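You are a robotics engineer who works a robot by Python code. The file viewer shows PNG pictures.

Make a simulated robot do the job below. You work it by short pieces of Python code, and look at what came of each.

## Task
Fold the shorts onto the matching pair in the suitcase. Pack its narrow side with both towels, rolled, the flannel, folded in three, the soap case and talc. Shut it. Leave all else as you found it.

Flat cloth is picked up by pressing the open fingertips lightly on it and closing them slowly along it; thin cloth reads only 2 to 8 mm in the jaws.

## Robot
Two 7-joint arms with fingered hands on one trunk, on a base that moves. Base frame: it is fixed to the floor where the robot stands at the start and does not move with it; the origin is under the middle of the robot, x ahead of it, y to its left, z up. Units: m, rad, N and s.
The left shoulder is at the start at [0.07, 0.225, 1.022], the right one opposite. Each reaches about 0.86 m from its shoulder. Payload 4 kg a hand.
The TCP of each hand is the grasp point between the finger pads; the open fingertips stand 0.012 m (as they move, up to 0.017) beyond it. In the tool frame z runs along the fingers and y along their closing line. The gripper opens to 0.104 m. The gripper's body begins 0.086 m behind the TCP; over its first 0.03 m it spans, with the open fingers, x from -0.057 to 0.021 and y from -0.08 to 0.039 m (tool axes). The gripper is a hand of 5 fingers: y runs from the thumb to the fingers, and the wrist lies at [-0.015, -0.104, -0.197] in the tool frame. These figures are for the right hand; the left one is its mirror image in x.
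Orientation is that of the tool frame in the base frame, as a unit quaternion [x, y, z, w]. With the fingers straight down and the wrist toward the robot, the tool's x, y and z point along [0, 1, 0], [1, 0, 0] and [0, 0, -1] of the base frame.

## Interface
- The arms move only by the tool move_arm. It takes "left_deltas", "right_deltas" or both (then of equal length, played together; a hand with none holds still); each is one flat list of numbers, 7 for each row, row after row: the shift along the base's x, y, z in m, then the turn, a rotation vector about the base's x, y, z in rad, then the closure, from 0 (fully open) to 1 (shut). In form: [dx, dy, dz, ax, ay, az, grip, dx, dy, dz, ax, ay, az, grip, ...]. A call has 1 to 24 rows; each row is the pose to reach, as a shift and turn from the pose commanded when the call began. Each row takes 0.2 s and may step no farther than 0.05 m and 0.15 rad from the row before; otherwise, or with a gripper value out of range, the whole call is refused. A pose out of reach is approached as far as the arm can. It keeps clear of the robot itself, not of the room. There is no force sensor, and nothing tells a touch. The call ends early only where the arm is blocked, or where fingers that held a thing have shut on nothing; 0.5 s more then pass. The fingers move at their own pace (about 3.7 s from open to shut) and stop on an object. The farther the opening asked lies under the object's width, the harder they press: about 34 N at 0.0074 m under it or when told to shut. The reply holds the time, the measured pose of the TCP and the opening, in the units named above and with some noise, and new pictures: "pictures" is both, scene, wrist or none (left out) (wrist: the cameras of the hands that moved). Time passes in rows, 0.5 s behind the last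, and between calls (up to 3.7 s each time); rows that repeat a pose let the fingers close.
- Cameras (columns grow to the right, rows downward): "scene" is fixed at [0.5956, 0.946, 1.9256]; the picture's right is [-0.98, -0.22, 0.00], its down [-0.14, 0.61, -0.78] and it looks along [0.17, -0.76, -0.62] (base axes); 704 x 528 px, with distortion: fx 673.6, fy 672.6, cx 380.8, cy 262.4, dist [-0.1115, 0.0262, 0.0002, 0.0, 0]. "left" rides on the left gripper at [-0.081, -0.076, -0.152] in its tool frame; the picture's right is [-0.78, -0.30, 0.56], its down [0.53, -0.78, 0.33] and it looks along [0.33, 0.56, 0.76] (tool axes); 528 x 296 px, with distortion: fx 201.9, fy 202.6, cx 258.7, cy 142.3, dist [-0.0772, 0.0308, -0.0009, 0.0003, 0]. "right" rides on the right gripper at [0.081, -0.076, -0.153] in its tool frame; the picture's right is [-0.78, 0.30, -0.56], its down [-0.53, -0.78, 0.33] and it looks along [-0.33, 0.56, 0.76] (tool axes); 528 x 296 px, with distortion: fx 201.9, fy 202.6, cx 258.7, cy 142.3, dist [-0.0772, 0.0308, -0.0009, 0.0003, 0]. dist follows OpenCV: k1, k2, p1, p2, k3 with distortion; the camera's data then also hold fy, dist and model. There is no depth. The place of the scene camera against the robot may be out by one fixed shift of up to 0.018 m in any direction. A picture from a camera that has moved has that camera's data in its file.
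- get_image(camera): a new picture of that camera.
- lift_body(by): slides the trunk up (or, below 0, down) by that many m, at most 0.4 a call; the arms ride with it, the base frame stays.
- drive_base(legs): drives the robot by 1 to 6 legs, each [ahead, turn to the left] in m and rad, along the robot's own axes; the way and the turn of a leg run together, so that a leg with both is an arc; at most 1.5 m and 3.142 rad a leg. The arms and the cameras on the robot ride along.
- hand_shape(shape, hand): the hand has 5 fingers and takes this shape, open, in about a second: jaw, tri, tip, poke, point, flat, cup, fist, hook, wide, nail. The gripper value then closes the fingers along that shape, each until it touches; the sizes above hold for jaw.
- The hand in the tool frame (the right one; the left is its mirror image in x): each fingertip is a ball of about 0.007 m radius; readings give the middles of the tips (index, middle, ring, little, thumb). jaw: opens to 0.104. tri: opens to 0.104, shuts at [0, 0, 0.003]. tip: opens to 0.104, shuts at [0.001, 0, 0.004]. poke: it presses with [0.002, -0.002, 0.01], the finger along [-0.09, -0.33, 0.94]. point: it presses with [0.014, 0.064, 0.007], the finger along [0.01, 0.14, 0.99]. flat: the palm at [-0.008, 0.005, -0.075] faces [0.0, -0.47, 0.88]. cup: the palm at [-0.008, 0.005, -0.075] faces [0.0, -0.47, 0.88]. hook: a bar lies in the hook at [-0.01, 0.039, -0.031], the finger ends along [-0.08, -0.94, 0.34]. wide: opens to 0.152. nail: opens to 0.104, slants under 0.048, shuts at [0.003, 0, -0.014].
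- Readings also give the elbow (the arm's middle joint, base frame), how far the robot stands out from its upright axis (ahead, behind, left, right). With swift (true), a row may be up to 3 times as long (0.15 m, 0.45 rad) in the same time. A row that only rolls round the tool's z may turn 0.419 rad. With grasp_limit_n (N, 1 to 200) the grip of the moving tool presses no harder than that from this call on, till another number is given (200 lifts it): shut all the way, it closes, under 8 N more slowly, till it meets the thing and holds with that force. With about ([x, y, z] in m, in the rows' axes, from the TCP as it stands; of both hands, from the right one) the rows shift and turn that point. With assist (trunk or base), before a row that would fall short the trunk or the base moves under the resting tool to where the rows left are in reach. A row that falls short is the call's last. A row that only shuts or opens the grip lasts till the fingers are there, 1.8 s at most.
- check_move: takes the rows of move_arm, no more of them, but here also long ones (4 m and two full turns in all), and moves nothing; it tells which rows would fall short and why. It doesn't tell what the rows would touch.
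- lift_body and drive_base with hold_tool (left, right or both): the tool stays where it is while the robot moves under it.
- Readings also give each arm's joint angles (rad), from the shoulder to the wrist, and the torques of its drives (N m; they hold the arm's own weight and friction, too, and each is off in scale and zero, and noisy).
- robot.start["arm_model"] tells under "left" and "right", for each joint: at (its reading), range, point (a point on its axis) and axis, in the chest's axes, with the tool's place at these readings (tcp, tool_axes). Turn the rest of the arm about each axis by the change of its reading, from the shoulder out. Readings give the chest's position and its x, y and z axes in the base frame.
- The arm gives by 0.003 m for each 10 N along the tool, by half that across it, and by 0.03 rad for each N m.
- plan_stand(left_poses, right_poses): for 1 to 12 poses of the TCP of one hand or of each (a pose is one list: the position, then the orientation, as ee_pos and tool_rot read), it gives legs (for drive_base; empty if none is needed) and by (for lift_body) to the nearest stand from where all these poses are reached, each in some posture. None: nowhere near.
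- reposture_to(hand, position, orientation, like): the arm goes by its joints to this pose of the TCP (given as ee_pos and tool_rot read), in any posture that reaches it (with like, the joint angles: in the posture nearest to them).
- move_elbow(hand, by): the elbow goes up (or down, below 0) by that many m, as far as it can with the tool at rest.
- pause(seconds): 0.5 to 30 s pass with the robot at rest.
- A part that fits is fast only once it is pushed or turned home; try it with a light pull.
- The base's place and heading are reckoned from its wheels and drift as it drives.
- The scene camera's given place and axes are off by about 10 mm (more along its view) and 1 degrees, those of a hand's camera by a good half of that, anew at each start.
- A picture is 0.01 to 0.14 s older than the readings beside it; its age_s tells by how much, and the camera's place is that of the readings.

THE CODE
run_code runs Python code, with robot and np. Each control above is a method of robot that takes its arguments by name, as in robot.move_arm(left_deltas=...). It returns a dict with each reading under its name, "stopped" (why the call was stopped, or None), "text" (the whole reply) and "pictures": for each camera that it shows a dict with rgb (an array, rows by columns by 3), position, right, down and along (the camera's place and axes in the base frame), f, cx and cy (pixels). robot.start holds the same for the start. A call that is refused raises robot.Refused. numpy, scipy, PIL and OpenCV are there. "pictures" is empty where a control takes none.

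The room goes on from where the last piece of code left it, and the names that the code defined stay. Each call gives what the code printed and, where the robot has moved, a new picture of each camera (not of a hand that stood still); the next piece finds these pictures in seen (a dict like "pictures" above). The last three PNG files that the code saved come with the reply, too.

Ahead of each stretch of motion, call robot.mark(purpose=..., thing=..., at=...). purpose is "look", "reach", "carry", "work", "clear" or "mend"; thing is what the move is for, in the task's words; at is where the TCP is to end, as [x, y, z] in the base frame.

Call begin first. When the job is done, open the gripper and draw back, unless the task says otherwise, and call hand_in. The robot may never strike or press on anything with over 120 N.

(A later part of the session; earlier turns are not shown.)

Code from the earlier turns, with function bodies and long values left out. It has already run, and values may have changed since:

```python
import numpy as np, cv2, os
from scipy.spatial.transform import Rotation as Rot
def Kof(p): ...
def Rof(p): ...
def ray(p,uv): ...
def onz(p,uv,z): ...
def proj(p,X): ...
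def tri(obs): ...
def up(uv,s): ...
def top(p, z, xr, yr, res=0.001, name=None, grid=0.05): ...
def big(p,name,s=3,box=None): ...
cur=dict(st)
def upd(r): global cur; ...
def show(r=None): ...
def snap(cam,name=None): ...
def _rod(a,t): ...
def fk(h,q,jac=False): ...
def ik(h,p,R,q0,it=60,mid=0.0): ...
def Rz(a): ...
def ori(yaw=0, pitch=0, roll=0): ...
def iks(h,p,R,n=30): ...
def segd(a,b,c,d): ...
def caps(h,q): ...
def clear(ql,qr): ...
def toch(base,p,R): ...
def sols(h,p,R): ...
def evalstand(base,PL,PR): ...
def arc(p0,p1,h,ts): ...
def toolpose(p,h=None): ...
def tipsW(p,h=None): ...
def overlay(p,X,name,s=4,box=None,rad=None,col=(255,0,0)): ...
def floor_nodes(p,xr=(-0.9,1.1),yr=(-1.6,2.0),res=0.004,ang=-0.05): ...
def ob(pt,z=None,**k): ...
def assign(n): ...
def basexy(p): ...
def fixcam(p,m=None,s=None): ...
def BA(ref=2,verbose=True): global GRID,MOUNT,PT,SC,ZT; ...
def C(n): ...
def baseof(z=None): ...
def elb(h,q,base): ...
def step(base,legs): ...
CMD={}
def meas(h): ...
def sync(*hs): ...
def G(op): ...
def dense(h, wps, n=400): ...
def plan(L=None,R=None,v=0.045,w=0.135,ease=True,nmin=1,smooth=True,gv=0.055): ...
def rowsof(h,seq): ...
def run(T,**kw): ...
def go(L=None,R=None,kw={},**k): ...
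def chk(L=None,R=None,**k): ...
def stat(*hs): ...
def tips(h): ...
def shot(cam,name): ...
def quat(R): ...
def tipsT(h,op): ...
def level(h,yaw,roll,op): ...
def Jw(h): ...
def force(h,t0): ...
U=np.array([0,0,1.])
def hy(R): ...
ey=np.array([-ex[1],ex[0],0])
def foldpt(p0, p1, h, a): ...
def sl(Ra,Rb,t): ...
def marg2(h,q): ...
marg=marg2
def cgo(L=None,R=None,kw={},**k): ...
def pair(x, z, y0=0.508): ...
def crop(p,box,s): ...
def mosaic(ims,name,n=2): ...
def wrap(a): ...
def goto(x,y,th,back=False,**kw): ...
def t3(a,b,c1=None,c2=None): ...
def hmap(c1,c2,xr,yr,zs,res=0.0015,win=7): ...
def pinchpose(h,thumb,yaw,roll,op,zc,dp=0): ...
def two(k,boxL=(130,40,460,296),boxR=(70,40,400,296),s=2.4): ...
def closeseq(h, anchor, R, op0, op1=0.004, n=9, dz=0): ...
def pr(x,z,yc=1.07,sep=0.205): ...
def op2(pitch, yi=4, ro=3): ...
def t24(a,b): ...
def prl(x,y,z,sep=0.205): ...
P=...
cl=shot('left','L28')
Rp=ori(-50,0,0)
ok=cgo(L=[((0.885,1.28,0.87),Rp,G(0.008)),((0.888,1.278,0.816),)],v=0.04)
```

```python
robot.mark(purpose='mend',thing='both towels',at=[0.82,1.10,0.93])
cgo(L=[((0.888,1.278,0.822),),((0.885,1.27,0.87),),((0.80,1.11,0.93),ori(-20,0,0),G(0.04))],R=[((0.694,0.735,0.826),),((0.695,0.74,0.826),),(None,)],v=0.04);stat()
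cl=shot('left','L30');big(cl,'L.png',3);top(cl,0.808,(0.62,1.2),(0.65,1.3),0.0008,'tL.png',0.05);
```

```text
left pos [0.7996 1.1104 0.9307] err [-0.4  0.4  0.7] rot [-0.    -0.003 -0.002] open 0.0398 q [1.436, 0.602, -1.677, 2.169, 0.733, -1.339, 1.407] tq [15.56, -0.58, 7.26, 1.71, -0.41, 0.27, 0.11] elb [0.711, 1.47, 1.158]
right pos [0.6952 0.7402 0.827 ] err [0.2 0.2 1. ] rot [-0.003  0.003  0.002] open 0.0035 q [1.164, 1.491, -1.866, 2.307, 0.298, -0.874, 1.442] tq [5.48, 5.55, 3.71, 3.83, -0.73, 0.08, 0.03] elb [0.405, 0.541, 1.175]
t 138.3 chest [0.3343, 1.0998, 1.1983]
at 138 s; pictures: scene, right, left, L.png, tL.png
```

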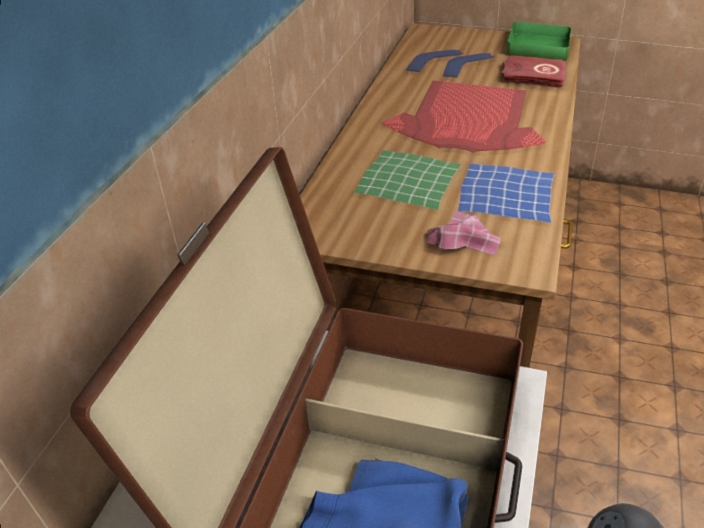

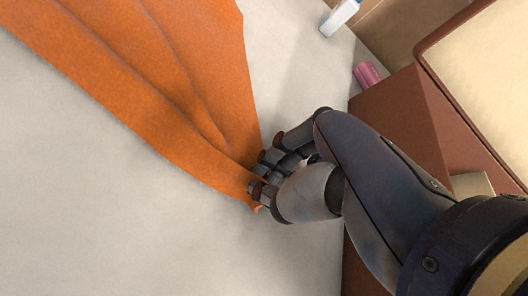

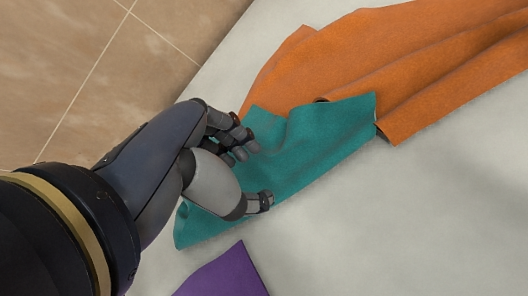

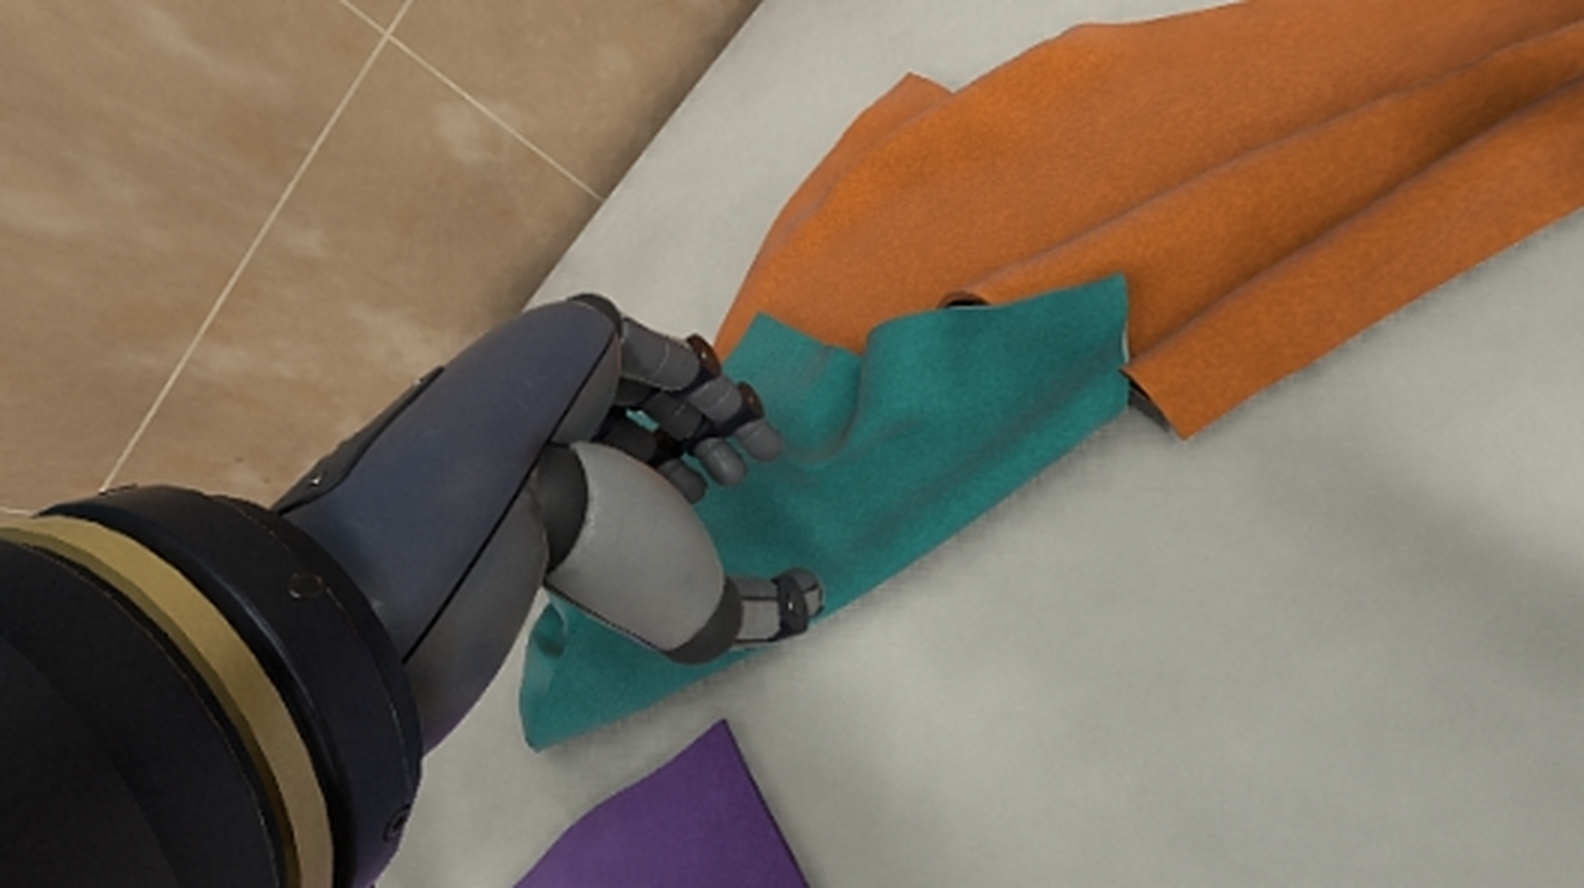

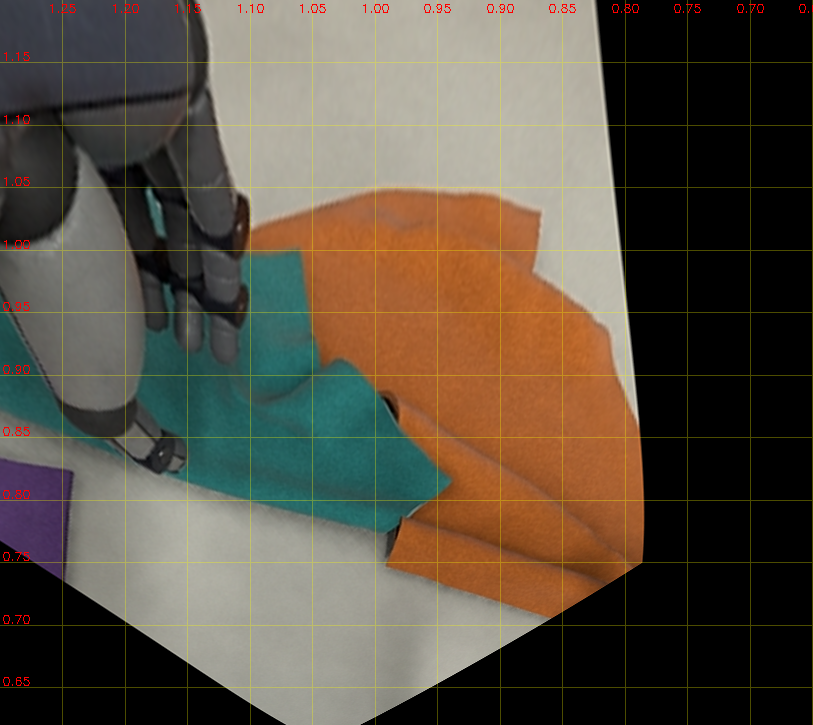

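```python
op=0.05
pL,OL=pinchpose('left',(0.792,1.068),-15,0,op,0.803,4);print(pL)
robot.mark(purpose='mend',thing='both towels',at=pL.tolist())
ok=cgo(L=[(pL+0.035*U,OL,G(op)),(pL-0.002*U,)],v=0.03);stat('left');print(tips('left')[:,2]-0.007)
go(L=[(pL-0.003*U+[0.004,0,0],None,1.0)],gv=0.045,ease=False,kw=dict(grasp_limit_n=25));stat('left');print(cur['left_fingertips'])
cl=shot('left','L31');big(cl,'L.png',4,(200,20,500,240))
```

```text
[0.8227 1.0598 0.8156]
left pos [0.823  1.0594 0.8182] err [ 0.3 -0.4  4.6] rot [ 0.001 -0.002  0.005] open 0.0494 q [1.204, 0.387, -1.796, 1.883, 0.365, -1.292, 1.593] tq [12.45, -1.29, 4.7, 2.17, 0.21, 0.14, 0.14] elb [0.717, 1.405, 1.082]
t 140.0 chest [0.3331, 1.0998, 1.1982]
[0.8102 0.8097 0.8137 0.8263 0.806 ]
left pos [0.8261 1.0592 0.8154] err [-0.6 -0.6  2.8] rot [ 0.    -0.003  0.   ] open 0.0136 q [1.201, 0.389, -1.796, 1.873, 0.36, -1.278, 1.59] tq [14.09, -0.95, 4.96, 1.82, 0.11, -0.07, 0.15] elb [0.717, 1.406, 1.081]
t 145.0 chest [0.3337, 1.0995, 1.198]
[[-0.0062, 0.0136, 0.0031], [0.0111, 0.0139, 0.0036], [0.0284, 0.0128, 0.0012], [0.0427, 0.0116, -0.0125], [-0.001, -0.0062, 0.0003]]
at 145 s; pictures: scene, left, L.png
```

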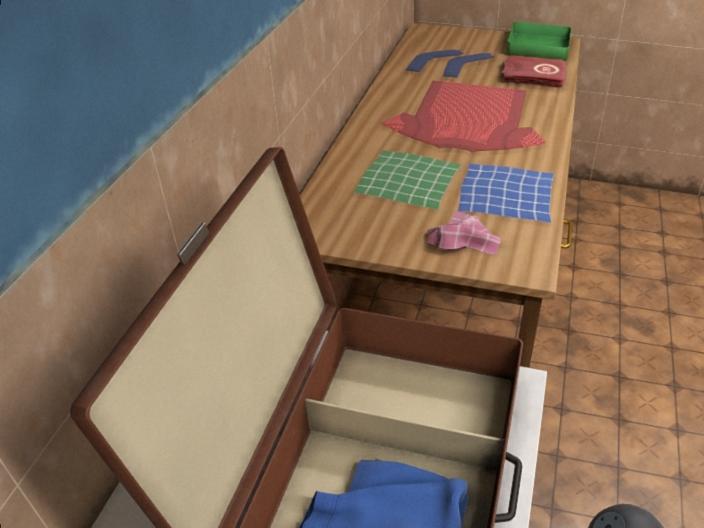

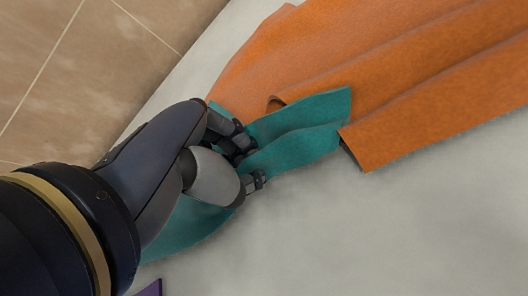

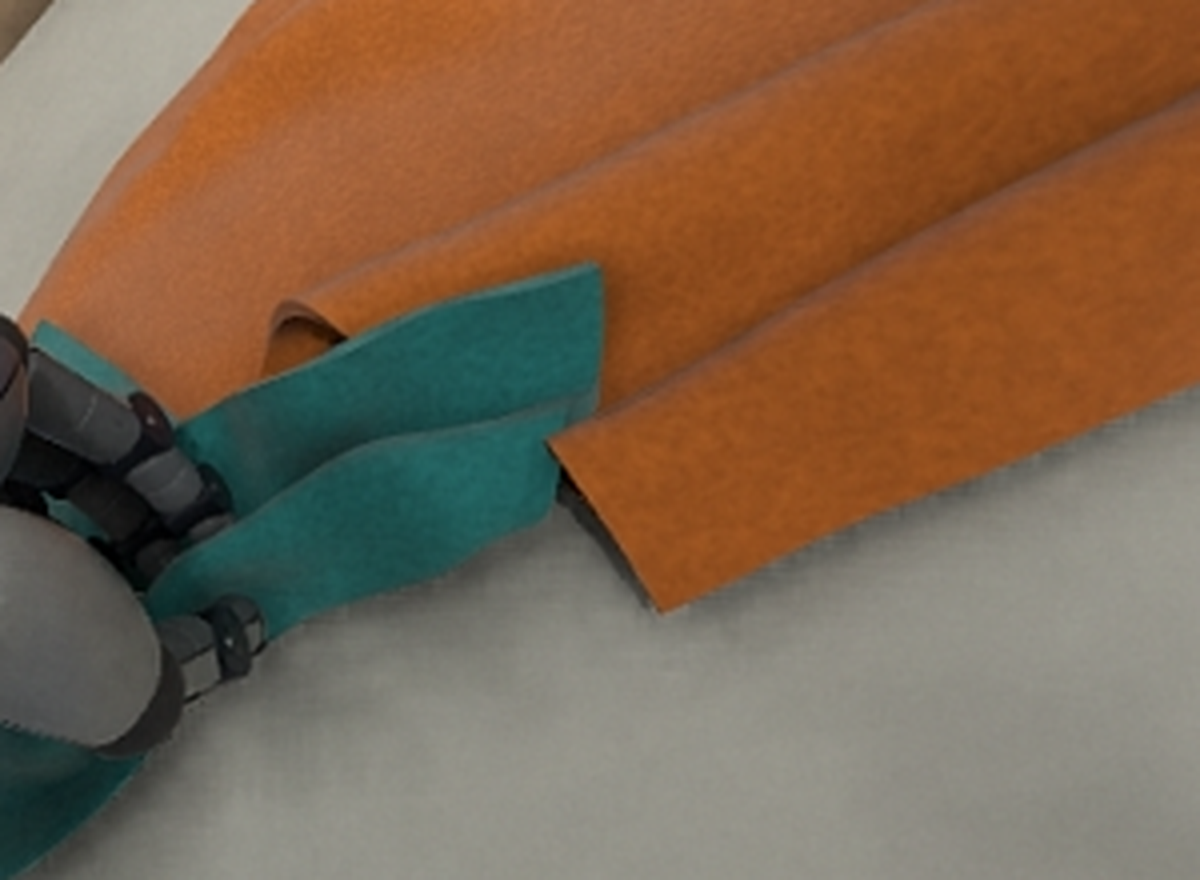

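```python
robot.mark(purpose='mend',thing='both towels',at=[0.845,1.11,0.826])
go(L=[(CMD['left'][0]+[0,0,0.013],)],nmin=2)
t0={h:np.array(cur[h+'_joint torques']) for h in CMD}
dpull=CMD['left'][0]-CMD['right'][0];dpull[2]=0;dpull/=np.linalg.norm(dpull)
def pullstep(d):
    ok=go(L=[(CMD['left'][0]+d*dpull,)],nmin=2)
    fl=force('left',t0['left']);fr=force('right',t0['right'])
    print(ok,'FL',fl.round(1),'FR',fr.round(1),'err',((meas('left')[0]-CMD['left'][0])@dpull*1e3).round(1),((meas('right')[0]-CMD['right'][0])@dpull*1e3).round(1),cur['left_opening'],cur['right_opening'])
    return ok,(fr@dpull-fl@dpull)/2
pk=0
for d in(0.018,0.008,0.006,0.006,0.006,0.006):
    ok,f=pullstep(d)
    if not ok or f>28 or f<pk-6:break
    pk=max(pk,f)
cl=shot('left','L32');big(cl,'L.png',4,(200,20,500,240))
```

```text
True FL [-0.5 -2.5  0.1] FR [-0.1  2.8  2.1] err -1.2 1.3 0.008 0.0035
True FL [-0.7 -4.4 -1.1] FR [1.4 5.2 0.7] err -2.8 2.3 0.0082 0.0035
True FL [-1.6 -6.4 -1. ] FR [ 3.1  8.1 -0.3] err -3.6 3.4 0.0082 0.0037
True FL [-3.  -7.5  0.4] FR [ 4.7 11.  -1. ] err -5.1 4.5 0.008 0.0032
True FL [ -2.6 -10.2  -2.2] FR [ 5.7 13.5 -0.6] err -6.1 5.5 0.008 0.003
True FL [ -3.5 -10.1  -0. ] FR [ 6.3 14.8 -1.6] err -7.3 5.9 0.008 0.0029
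at 151 s; pictures: scene, right, left, L.png
```

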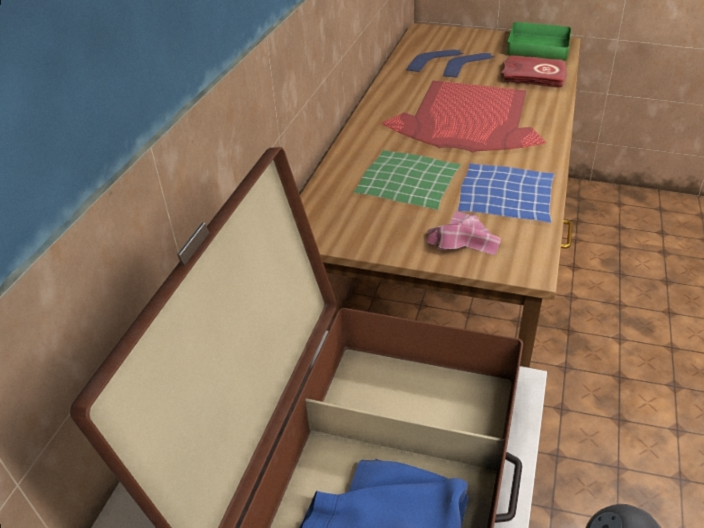

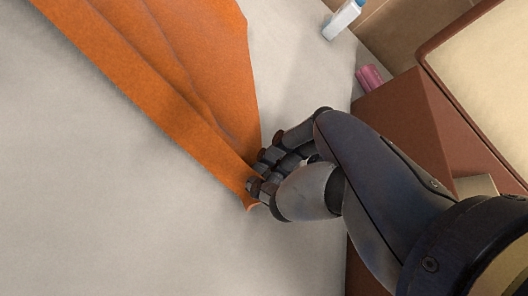

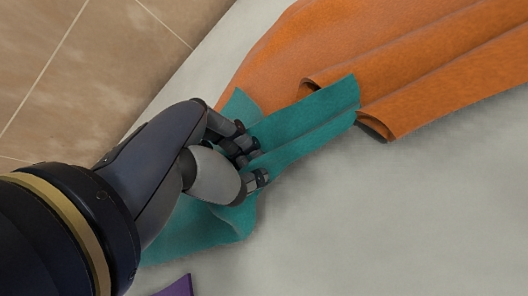

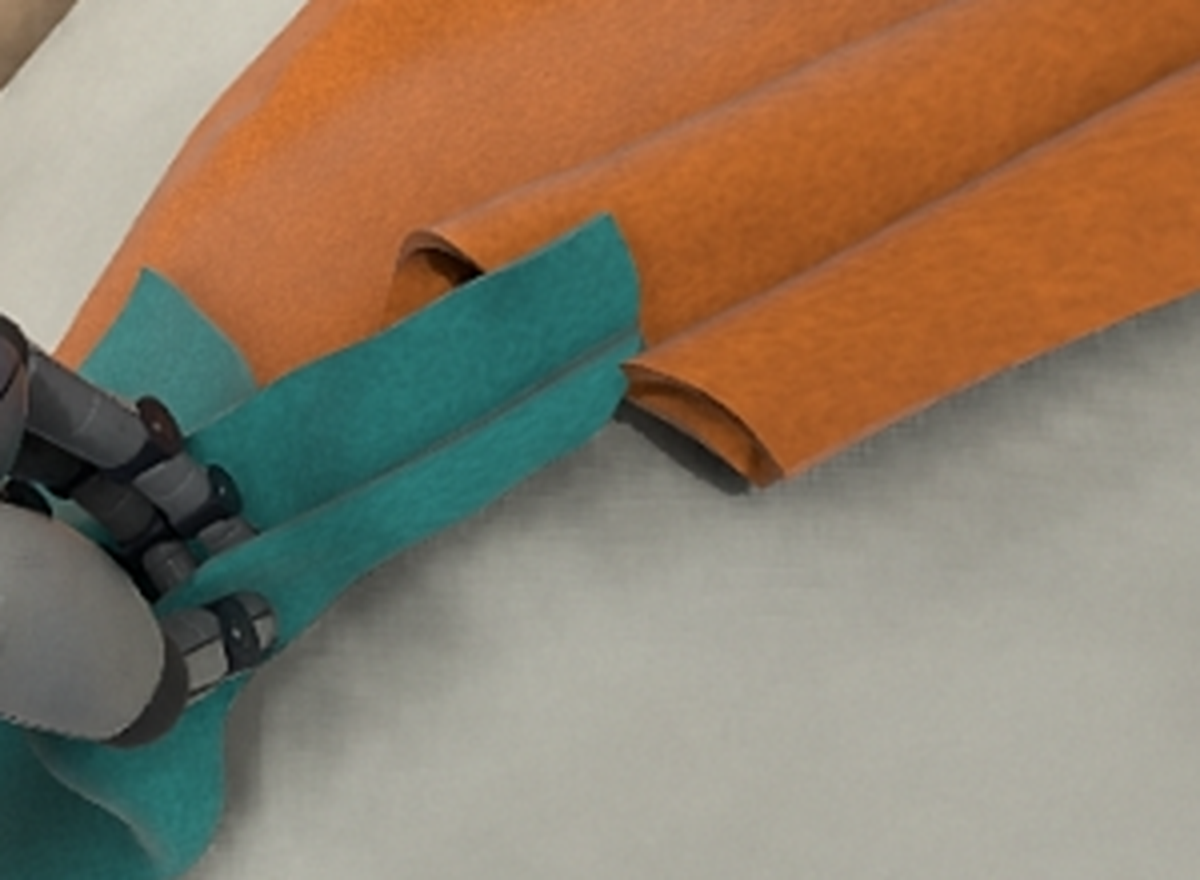

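```python
go(R=[(CMD['right'][0]-0.003*dpull,)],nmin=2,kw=dict(grasp_limit_n=28));print(cur['right_opening'],cur['right_fingertips'])
pk=0
for d in(0.006,)*7:
    ok,f=pullstep(d)
    if not ok or f>30 or f<pk-5:break
    pk=max(pk,f)
two(33,(200,20,500,240),(100,20,400,240),2.6);
```

```text
0.001 [[0.0071, 0.014, 0.005], [-0.0098, 0.0012, 0.0008], [-0.0272, 0.003, -0.0002], [-0.0427, 0.0034, -0.0123], [0.0078, -0.0005, 0.0]]
True FL [ -4.6 -12.4   0.1] FR [ 7.8 18.7 -1.6] err -8.2 7.7 0.008 0.0006
True FL [ -4.7 -13.9  -0.6] FR [ 9.3 21.3 -2.9] err -9.0 8.7 0.0078 0.0003
True FL [ -3.8 -15.4  -2.5] FR [10.1 22.6 -3.5] err -10.4 9.3 0.0078 0.0
True FL [ -4.3 -16.5  -1.9] FR [10.1 24.  -3. ] err -11.4 9.9 0.0077 0.0
True FL [ -4.3 -17.2  -2.6] FR [12.3 25.6 -5.4] err -11.9 10.3 0.0077 0.0
True FL [ -5.2 -18.3  -1.5] FR [12.5 27.6 -4.4] err -12.6 11.1 0.0075 0.0
True FL [ -6.  -19.5  -1.9] FR [13.1 29.3 -4.6] err -14.2 11.7 0.0074 0.0
at 158 s; pictures: scene, left, m.png
```

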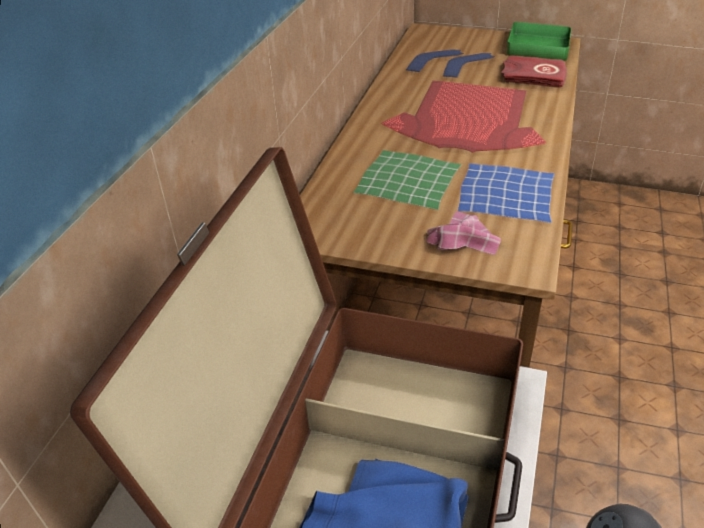

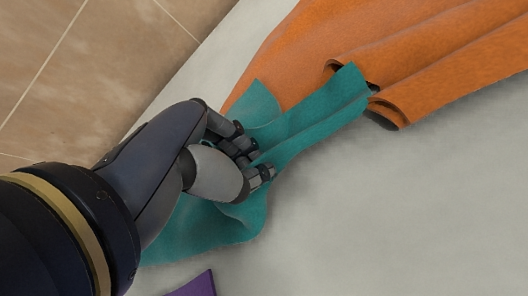

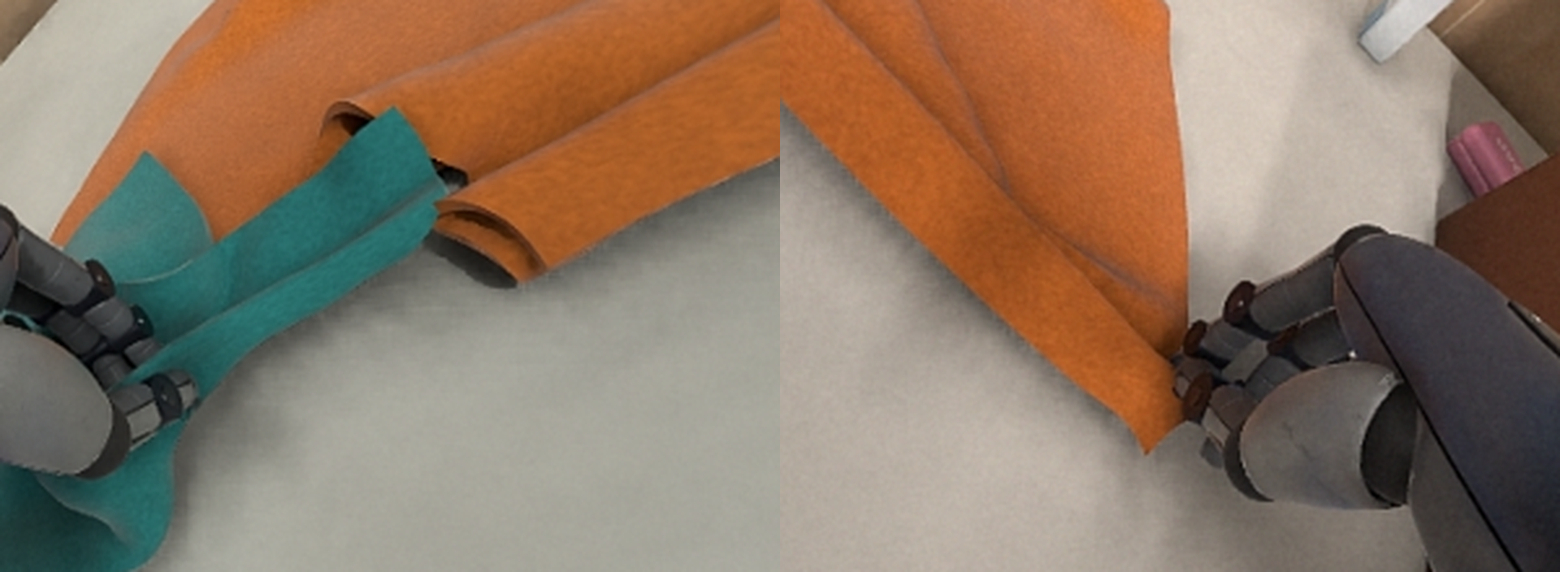

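```python
robot.mark(purpose='mend',thing='both towels',at=[0.93,1.22,1.05])
p=CMD['left'][0]-0.062*dpull
ok=go(L=[(p,)],v=0.02);stat();print(cur['right_fingertips'])
ok=cgo(L=[(p,None,G(0.03)),(p+[0,0.01,0.05],None,G(0.04)),((0.90,1.30,1.06),ori(-10,0,0),G(0.04))]);stat('left')
cl=shot('left','L34');big(cl,'L.png',2.5);top(cl,0.808,(0.62,1.25),(0.65,1.6),0.0009,'tL.png',0.05);
```

```text
left pos [0.8385 1.0874 0.8263] err [ 0.3 -0.1  0.7] rot [-0.001 -0.002 -0.001] open 0.0059 q [1.234, 0.478, -1.791, 1.915, 0.387, -1.234, 1.555] tq [15.94, -0.91, 7.56, 2.23, -0.56, -0.24, 0.16] elb [0.712, 1.434, 1.094]
right pos [0.6945 0.738  0.8267] err [0.6 0.8 0.7] rot [-0.001  0.002  0.002] open 0.0 q [1.162, 1.497, -1.866, 2.306, 0.3, -0.866, 1.436] tq [4.86, 6.72, 3.43, 3.04, -0.72, -0.66, -0.08] elb [0.403, 0.541, 1.176]
t 159.3 chest [0.3343, 1.0994, 1.1979]
[[0.0092, 0.0201, 0.0069], [-0.0105, -0.0037, -0.0014], [-0.0283, 0.0002, -0.0002], [-0.0435, 0.0023, -0.0117], [0.0089, 0.012, -0.0053]]
left pos [0.9005 1.2994 1.0606] err [ 0.5 -0.6  0.6] rot [-0.005 -0.004  0.   ] open 0.0402 q [1.696, 1.052, -1.538, 1.983, 1.194, -1.243, 0.894] tq [14.71, -1.9, 8.5, 0.84, -0.39, 0.44, 0.21] elb [0.618, 1.583, 1.222]
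t 163.7 chest [0.3343, 1.0996, 1.1986]
at 164 s; pictures: scene, right, left, L.png, tL.png
```

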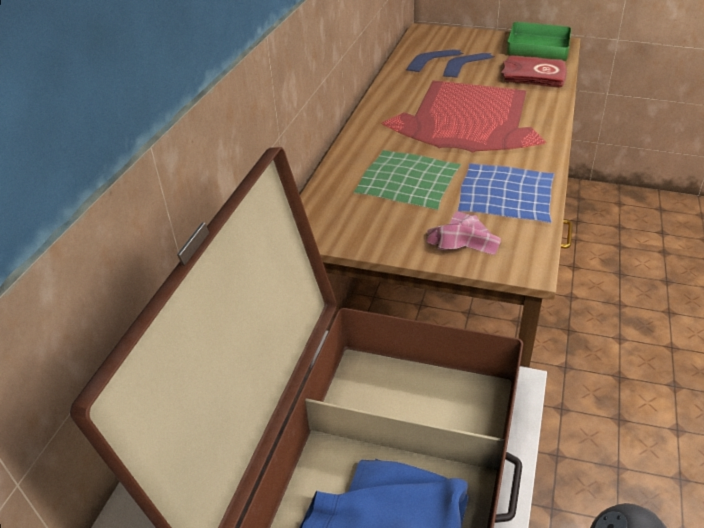

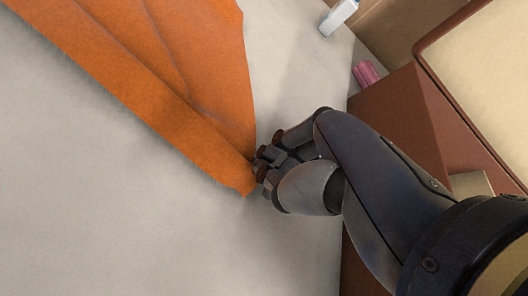

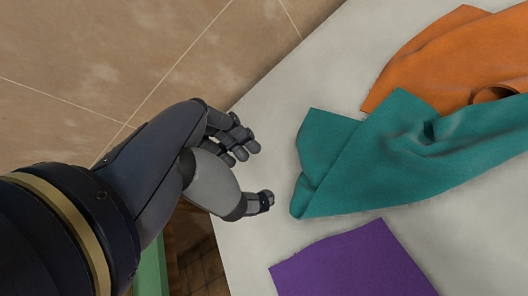

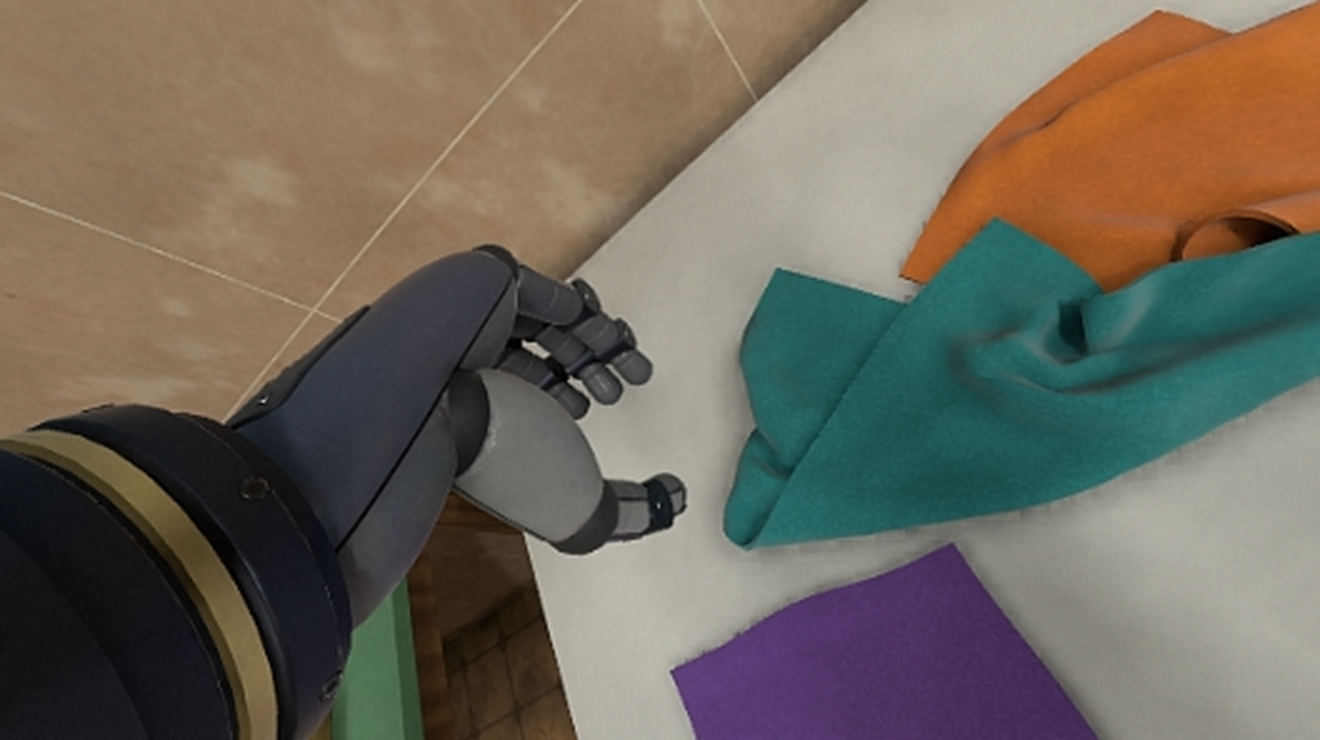

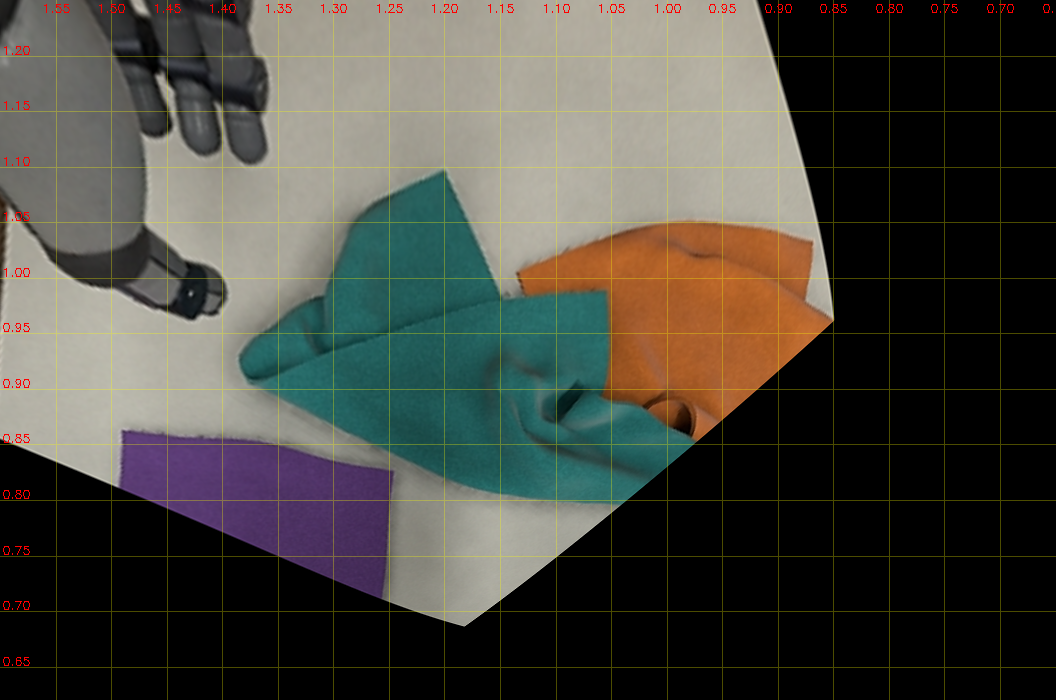

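```python
def best(h,base,p,R):
    s=sols(h,*toch(base,p,R))+[q for q,e in[ik(h,*toch(base,p,R),np.array(x),50) for x in([0.5,0.5,-0.8,1.5,0.3,-0.5,0.8],[2.3,0.8,-1.3,1.8,1.4,-1.5,1.0])] if e<2e-3]
    return round(float(max([marg(h,q) for q in s],default=-1)),2)
def PP(pitch,yaw=0,roll=0): return Rot.from_rotvec(-ey*np.radians(pitch)).as_matrix()@ori(-3.7+yaw,0,roll)
T=[('B','left',(0.965,1.08,0.82),ori(-85,0,12)),('B0','left',(0.965,1.08,0.82),ori(-60,0,8)),
('s0L','left',(0.60,1.235,1.30),PP(-10)),('s0R','right',(0.57,0.745,1.30),PP(-10)),('s1L','left',(0.64,1.235,1.27),PP(0)),
('eL','left',(1.05,1.20,0.83),PP(20)),('eR','right',(1.02,0.715,0.83),PP(20)),
('nL','left',(0.59,0.95,0.815),PP(0)),('nR','right',(0.58,0.75,0.815),PP(0)),
('fL','left',(0.70,0.95,0.84),PP(-60)),('fR','right',(0.69,0.75,0.84),PP(-60)),
('p0L','left',(0.63,0.94,0.78),PP(28)),('p0R','right',(0.62,0.76,0.78),PP(28)),('p1L','left',(1.08,0.92,0.80),PP(28)),('p1R','right',(1.07,0.73,0.80),PP(28))]
print([t[0] for t in T])
for bx in(0.16,0.21,0.26,0.31):
    for bz in(1.12,1.2,1.3,1.4):
        print(bx,bz,[best(h,(bx,0.97,-0.064,bz),p,R) for n,h,p,R in T])
```

```text
['B', 'B0', 's0L', 's0R', 's1L', 'eL', 'eR', 'nL', 'nR', 'fL', 'fR', 'p0L', 'p0R', 'p1L', 'p1R']
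0.16 1.12 [-1.0, -1.0, 0.04, 0.08, 0.25, -1.0, -1.0, 0.38, 0.15, 0.25, 0.31, 0.45, 0.25, -1.0, -1.0]
0.16 1.2 [-1.0, -1.0, 0.16, 0.21, 0.37, -1.0, -1.0, 0.5, 0.29, -0.18, 0.38, 0.59, 0.47, -1.0, -1.0]
0.16 1.3 [-1.0, -1.0, 0.34, 0.36, 0.38, -1.0, -1.0, 0.6, 0.54, -1.0, -1.0, 0.61, 0.81, -1.0, -1.0]
0.16 1.4 [-1.0, -1.0, 0.28, 0.24, 0.25, -1.0, -1.0, 0.6, 0.88, -1.0, -1.0, 0.44, 0.82, -1.0, -1.0]
0.21 1.12 [-1.0, 0.38, 0.03, 0.03, 0.17, 0.46, 0.49, 0.26, -1.0, 0.36, 0.37, 0.38, 0.13, -1.0, -1.0]
0.21 1.2 [-1.0, 0.11, 0.1, 0.16, 0.3, 0.16, 0.22, 0.39, 0.15, 0.4, 0.49, 0.48, 0.36, -1.0, -1.0]
0.21 1.3 [-1.0, -1.0, 0.28, 0.28, 0.23, -1.0, -1.0, 0.54, 0.42, 0.11, 0.49, 0.63, 0.72, -1.0, -1.0]
0.21 1.4 [-1.0, -1.0, 0.12, 0.08, 0.08, -1.0, -1.0, 0.63, 0.76, -1.0, -1.0, 0.48, 0.89, -1.0, -1.0]
0.26 1.12 [0.59, 0.79, 0.04, 0.04, 0.1, 0.84, 0.84, 0.16, -1.0, 0.42, 0.41, 0.31, 0.03, 0.12, 0.53]
0.26 1.2 [0.41, 0.65, 0.04, 0.12, 0.23, 0.66, 0.69, 0.29, 0.03, 0.51, 0.54, 0.43, 0.29, -1.0, 0.16]
0.26 1.3 [-1.0, 0.27, 0.19, 0.15, 0.09, 0.2, 0.24, 0.53, 0.32, 0.41, 0.67, 0.61, 0.64, -1.0, -1.0]
0.26 1.4 [-1.0, -1.0, -1.0, -1.0, -1.0, -1.0, -1.0, 0.65, 0.67, -1.0, 0.39, 0.5, 0.87, -1.0, -1.0]
0.31 1.12 [0.93, 1.0, -1.0, 0.03, 0.04, 1.06, 0.93, 0.08, -1.0, 0.47, 0.45, 0.27, -1.0, 0.4, 0.86]
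0.31 1.2 [0.8, 0.95, 0.03, 0.09, 0.15, 0.96, 0.88, 0.23, -1.0, 0.57, 0.58, 0.44, 0.23, 0.28, 0.65]
0.31 1.3 [0.49, 0.69, 0.08, 0.05, -1.0, 0.65, 0.67, 0.49, 0.25, 0.5, 0.68, 0.53, 0.6, -1.0, -0.06]
0.31 1.4 [-1.0, 0.08, -1.0, -1.0, -1.0, -1.0, -1.0, 0.64, 0.6, 0.34, 0.65, 0.51, 0.82, -1.0, -1.0]
at 164 s; pictures: none, as the robot has not moved
```

```python
robot.mark(purpose='mend',thing='both towels',at=[0.74,0.76,0.95])
p=CMD['right'][0]
cgo(R=[(p+[0,0,0.003],None,G(0.035)),(p+[0,0,0.04],None,G(0.04)),((0.76,0.80,0.96),ori(0,0,0))]);
goto(0.255,0.97,-0.064,back=True)
robot.mark(purpose='reach',thing='both towels',at=[0.96,1.09,0.92])
cgo(L=[((0.95,1.11,0.92),ori(-75,0,5),G(0.04))],R=[((0.72,0.74,0.93),ori(15,0,0),G(0.04))]);stat()
cl,cr=shot('left','L35'),shot('right','R35');mosaic([top(cl,0.808,(0.6,1.15),(0.65,1.3),0.00085,None,0.05),top(cr,0.808,(0.6,1.15),(0.65,1.3),0.00085,None,0.05)],'m.png')
```

```text
[[0, 1.091639151993399], [-0.1519363353513569, 0], [0, -1.0856853194612883]] None [ 0.257  0.969 -0.066  1.198]
left pos [0.9499 1.1095 0.9207] err [-0.1 -0.5  0.7] rot [-0.004 -0.     0.003] open 0.0402 q [1.361, 0.565, -1.41, 0.967, 1.888, -1.047, -1.025] tq [22.65, -0.06, 6.88, 2.17, 0.75, 0.57, 0.22] elb [0.634, 1.33, 1.141]
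right pos [0.7196 0.7405 0.9302] err [-0.4  0.5  0.2] rot [-0.     0.003 -0.004] open 0.0381 q [1.421, 1.114, -1.649, 2.218, 0.862, -1.023, 0.976] tq [10.43, 1.46, 4.9, 2.18, -0.62, 0.58, -0.03] elb [0.454, 0.442, 1.172]
t 177.9 chest [0.2564, 0.9688, 1.1976]
at 178 s; pictures: scene, right, left, m.png
```

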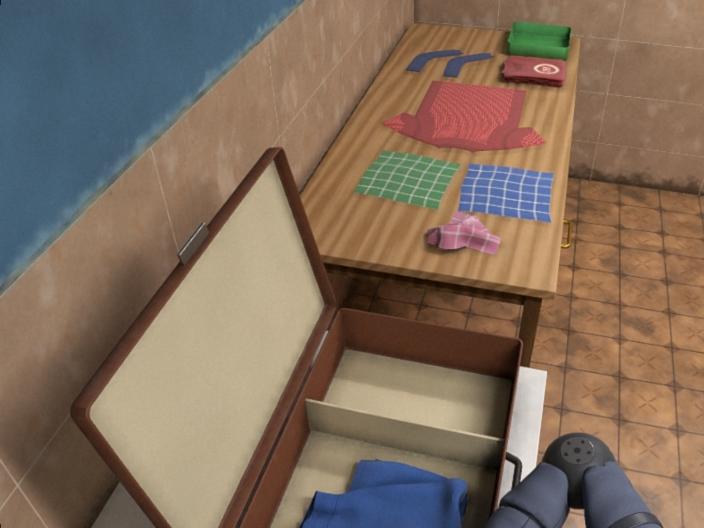

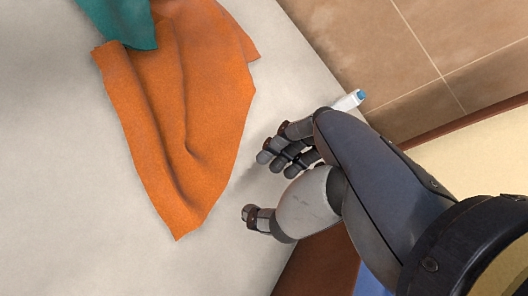

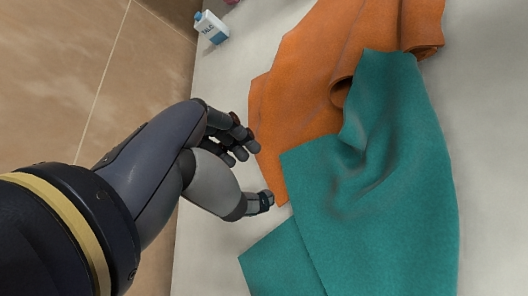

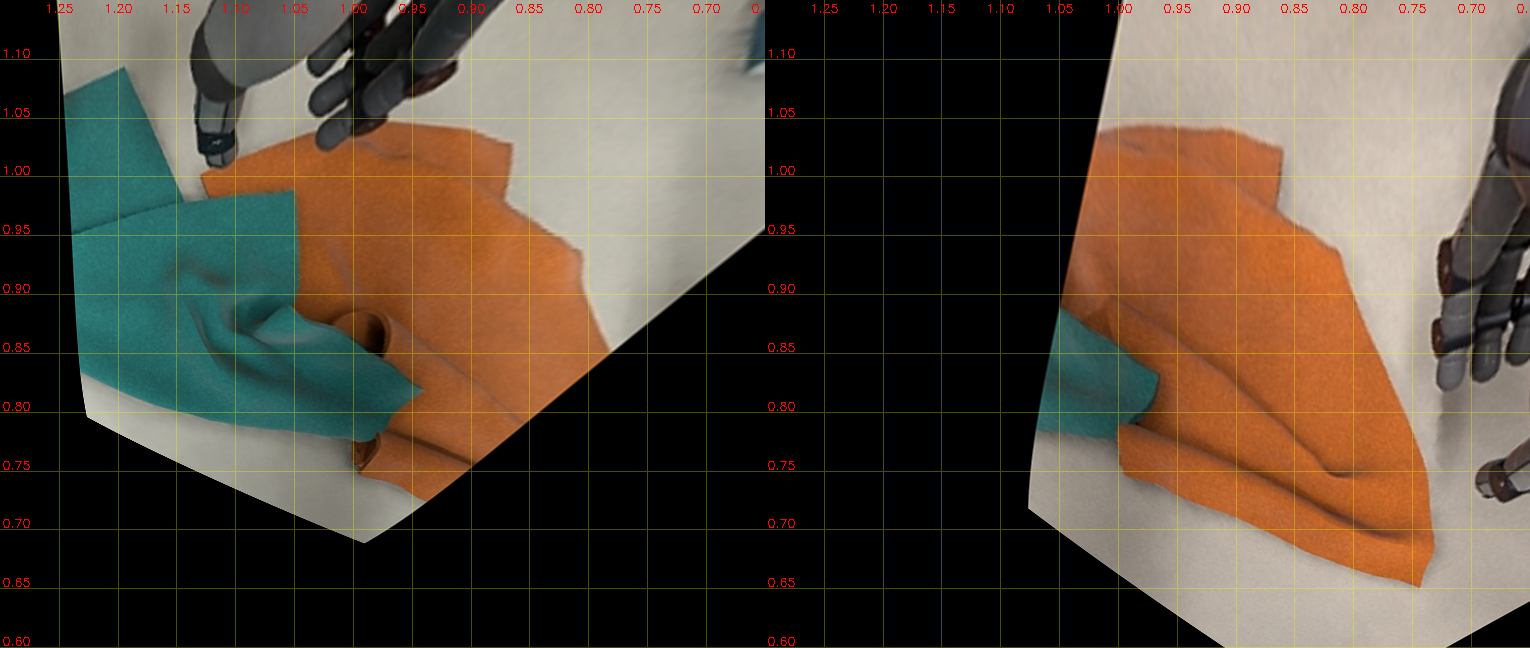

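```python
def avg(h,n=6):
    P=[];Q=[]
    for i in range(n):
        r=robot.get_image(camera=h)
        if h+'_ee_pos' not in r: return meas(h)[0],np.array(cur[h+'_joint torques'])
        P.append(r[h+'_ee_pos']);Q.append(r[h+'_joint torques'])
    return np.mean(P,0),np.mean(Q,0)
op=0.04
pL,OL=pinchpose('left',(0.955,1.114),-85,3,op,0.8095,-1);pR,OR=pinchpose('right',(0.673,0.775),-15,0,op,0.804,0);print(pL,pR)
robot.mark(purpose='reach',thing='both towels',at=pL.tolist())
ok=cgo(L=[(pL+0.035*U,OL,G(op)),(pL+0.004*U,)],R=[(pR+0.035*U,OR,G(op)),(pR-0.003*U,)],v=0.025);stat()
t0['left']=avg('left')[1]
for k in range(4):
    go(L=[(CMD['left'][0]-0.002*U,)],nmin=1);p,q=avg('left');e=(p-CMD['left'][0])[2]*1e3
    print('err',e.round(2),(q-t0['left']).round(2),tips('left')[:,2]-0.007)
    if e>1.0:break
two(36);
```

```text
[0.9572 1.0869 0.8195] [0.6992 0.768  0.8144]
left pos [0.9571 1.0871 0.8235] err [-0.1  0.2 -0. ] rot [0.004 0.003 0.003] open 0.0402 q [1.244, 0.222, -1.307, 0.325, 1.965, -1.19, -1.552] tq [24.48, -0.79, 3.51, 2.46, 1.09, 0.07, 0.18] elb [0.654, 1.222, 1.099]
right pos [0.6991 0.7684 0.8142] err [-0.1  0.4  2.8] rot [-0.003 -0.004  0.001] open 0.0413 q [1.119, 0.834, -1.751, 2.152, 0.337, -1.407, 1.752] tq [8.05, 2.22, 2.63, 3.27, -0.24, 0.11, 0.02] elb [0.507, 0.495, 1.093]
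t 180.4 chest [0.2558, 0.969, 1.1988]
err 0.57 [-1.28  0.37 -0.49 -0.13 -0.08  0.14 -0.02] [0.8108 0.812  0.8168 0.8301 0.8126]
err -0.13 [-0.38  0.38 -0.53 -0.36 -0.09  0.03 -0.08] [0.8081 0.8093 0.8141 0.8274 0.8099]
err 0.77 [-1.87  0.11 -0.92 -0.42 -0.24  0.06  0.02] [0.807  0.8083 0.8131 0.8264 0.8088]
err 1.07 [-2.13 -0.03 -1.35 -0.65 -0.35  0.07 -0.04] [0.8053 0.8066 0.8114 0.8247 0.8071]
at 184 s; pictures: scene, right, left, m.png
```

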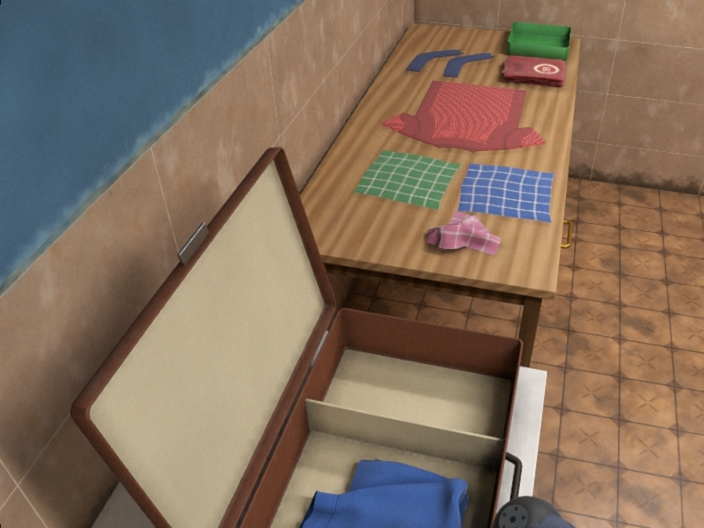

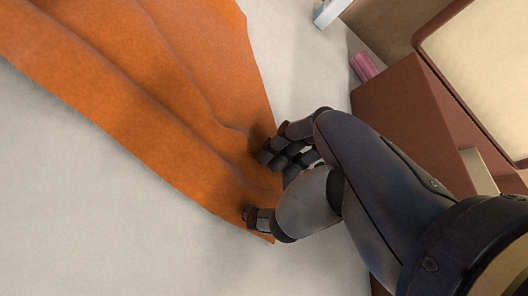

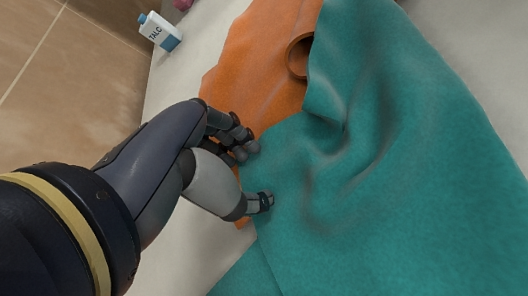

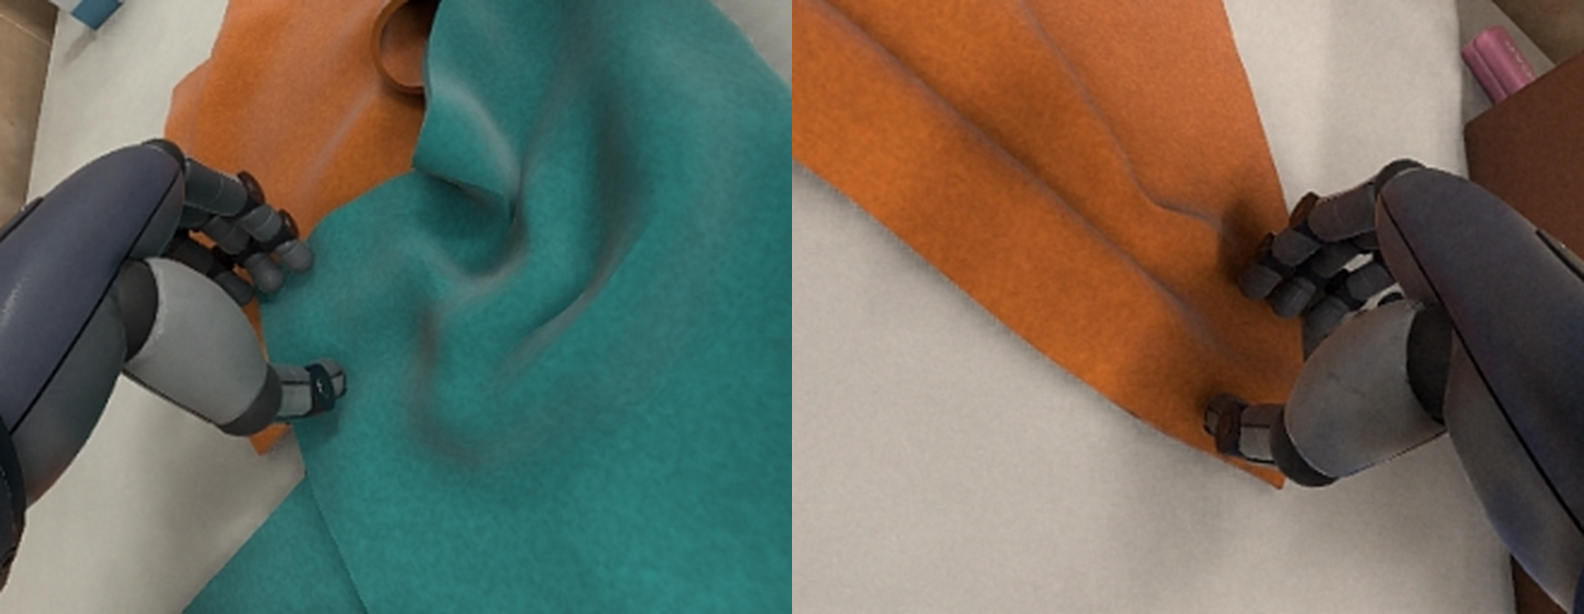

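```python
OLb=level('left',-85,3,op)[0]
robot.mark(purpose='work',thing='both towels',at=CMD['left'][0].tolist())
run({'left':closeseq('left',4,OLb,0.04,dz=-0.001),'right':closeseq('right',4,OR,0.04)},grasp_limit_n=14);stat()
for h in CMD: print(h,cur[h+'_fingertips'])
go(L=[(CMD['left'][0]+[0,0.02,0.05],ori(-75,0,3))],R=[(CMD['right'][0]+[0,0,0.02],)],v=0.025)
two(37);
```

```text
left pos [0.9558 1.103  0.817 ] err [-0.   0.1  2.5] rot [-0.001 -0.002  0.004] open 0.0117 q [1.229, 0.234, -1.271, 0.288, 1.972, -1.206, -1.614] tq [20.55, -0.64, 1.7, 1.45, 0.36, 0.16, 0.14] elb [0.653, 1.227, 1.096]
right pos [0.6848 0.7726 0.8139] err [1.  0.5 2.9] rot [-0.001 -0.012  0.001] open 0.0118 q [1.094, 0.836, -1.756, 2.194, 0.298, -1.445, 1.78] tq [7.5, 2.97, 2.22, 4.39, 0.52, -0.22, -0.22] elb [0.504, 0.495, 1.088]
t 187.1 chest [0.2555, 0.9689, 1.1988]
left [[-0.0063, 0.0133, 0.0035], [0.0116, 0.0134, 0.0038], [0.0276, 0.0095, 0.0017], [0.0428, 0.0096, -0.0126], [-0.001, -0.0063, 0.001]]
right [[0.0063, 0.0142, 0.0037], [-0.0109, 0.0124, 0.0031], [-0.0283, 0.01, 0.0005], [-0.042, 0.0115, -0.0116], [0.0, -0.0052, 0.0008]]
at 189 s; pictures: scene, right, left, m.png
```

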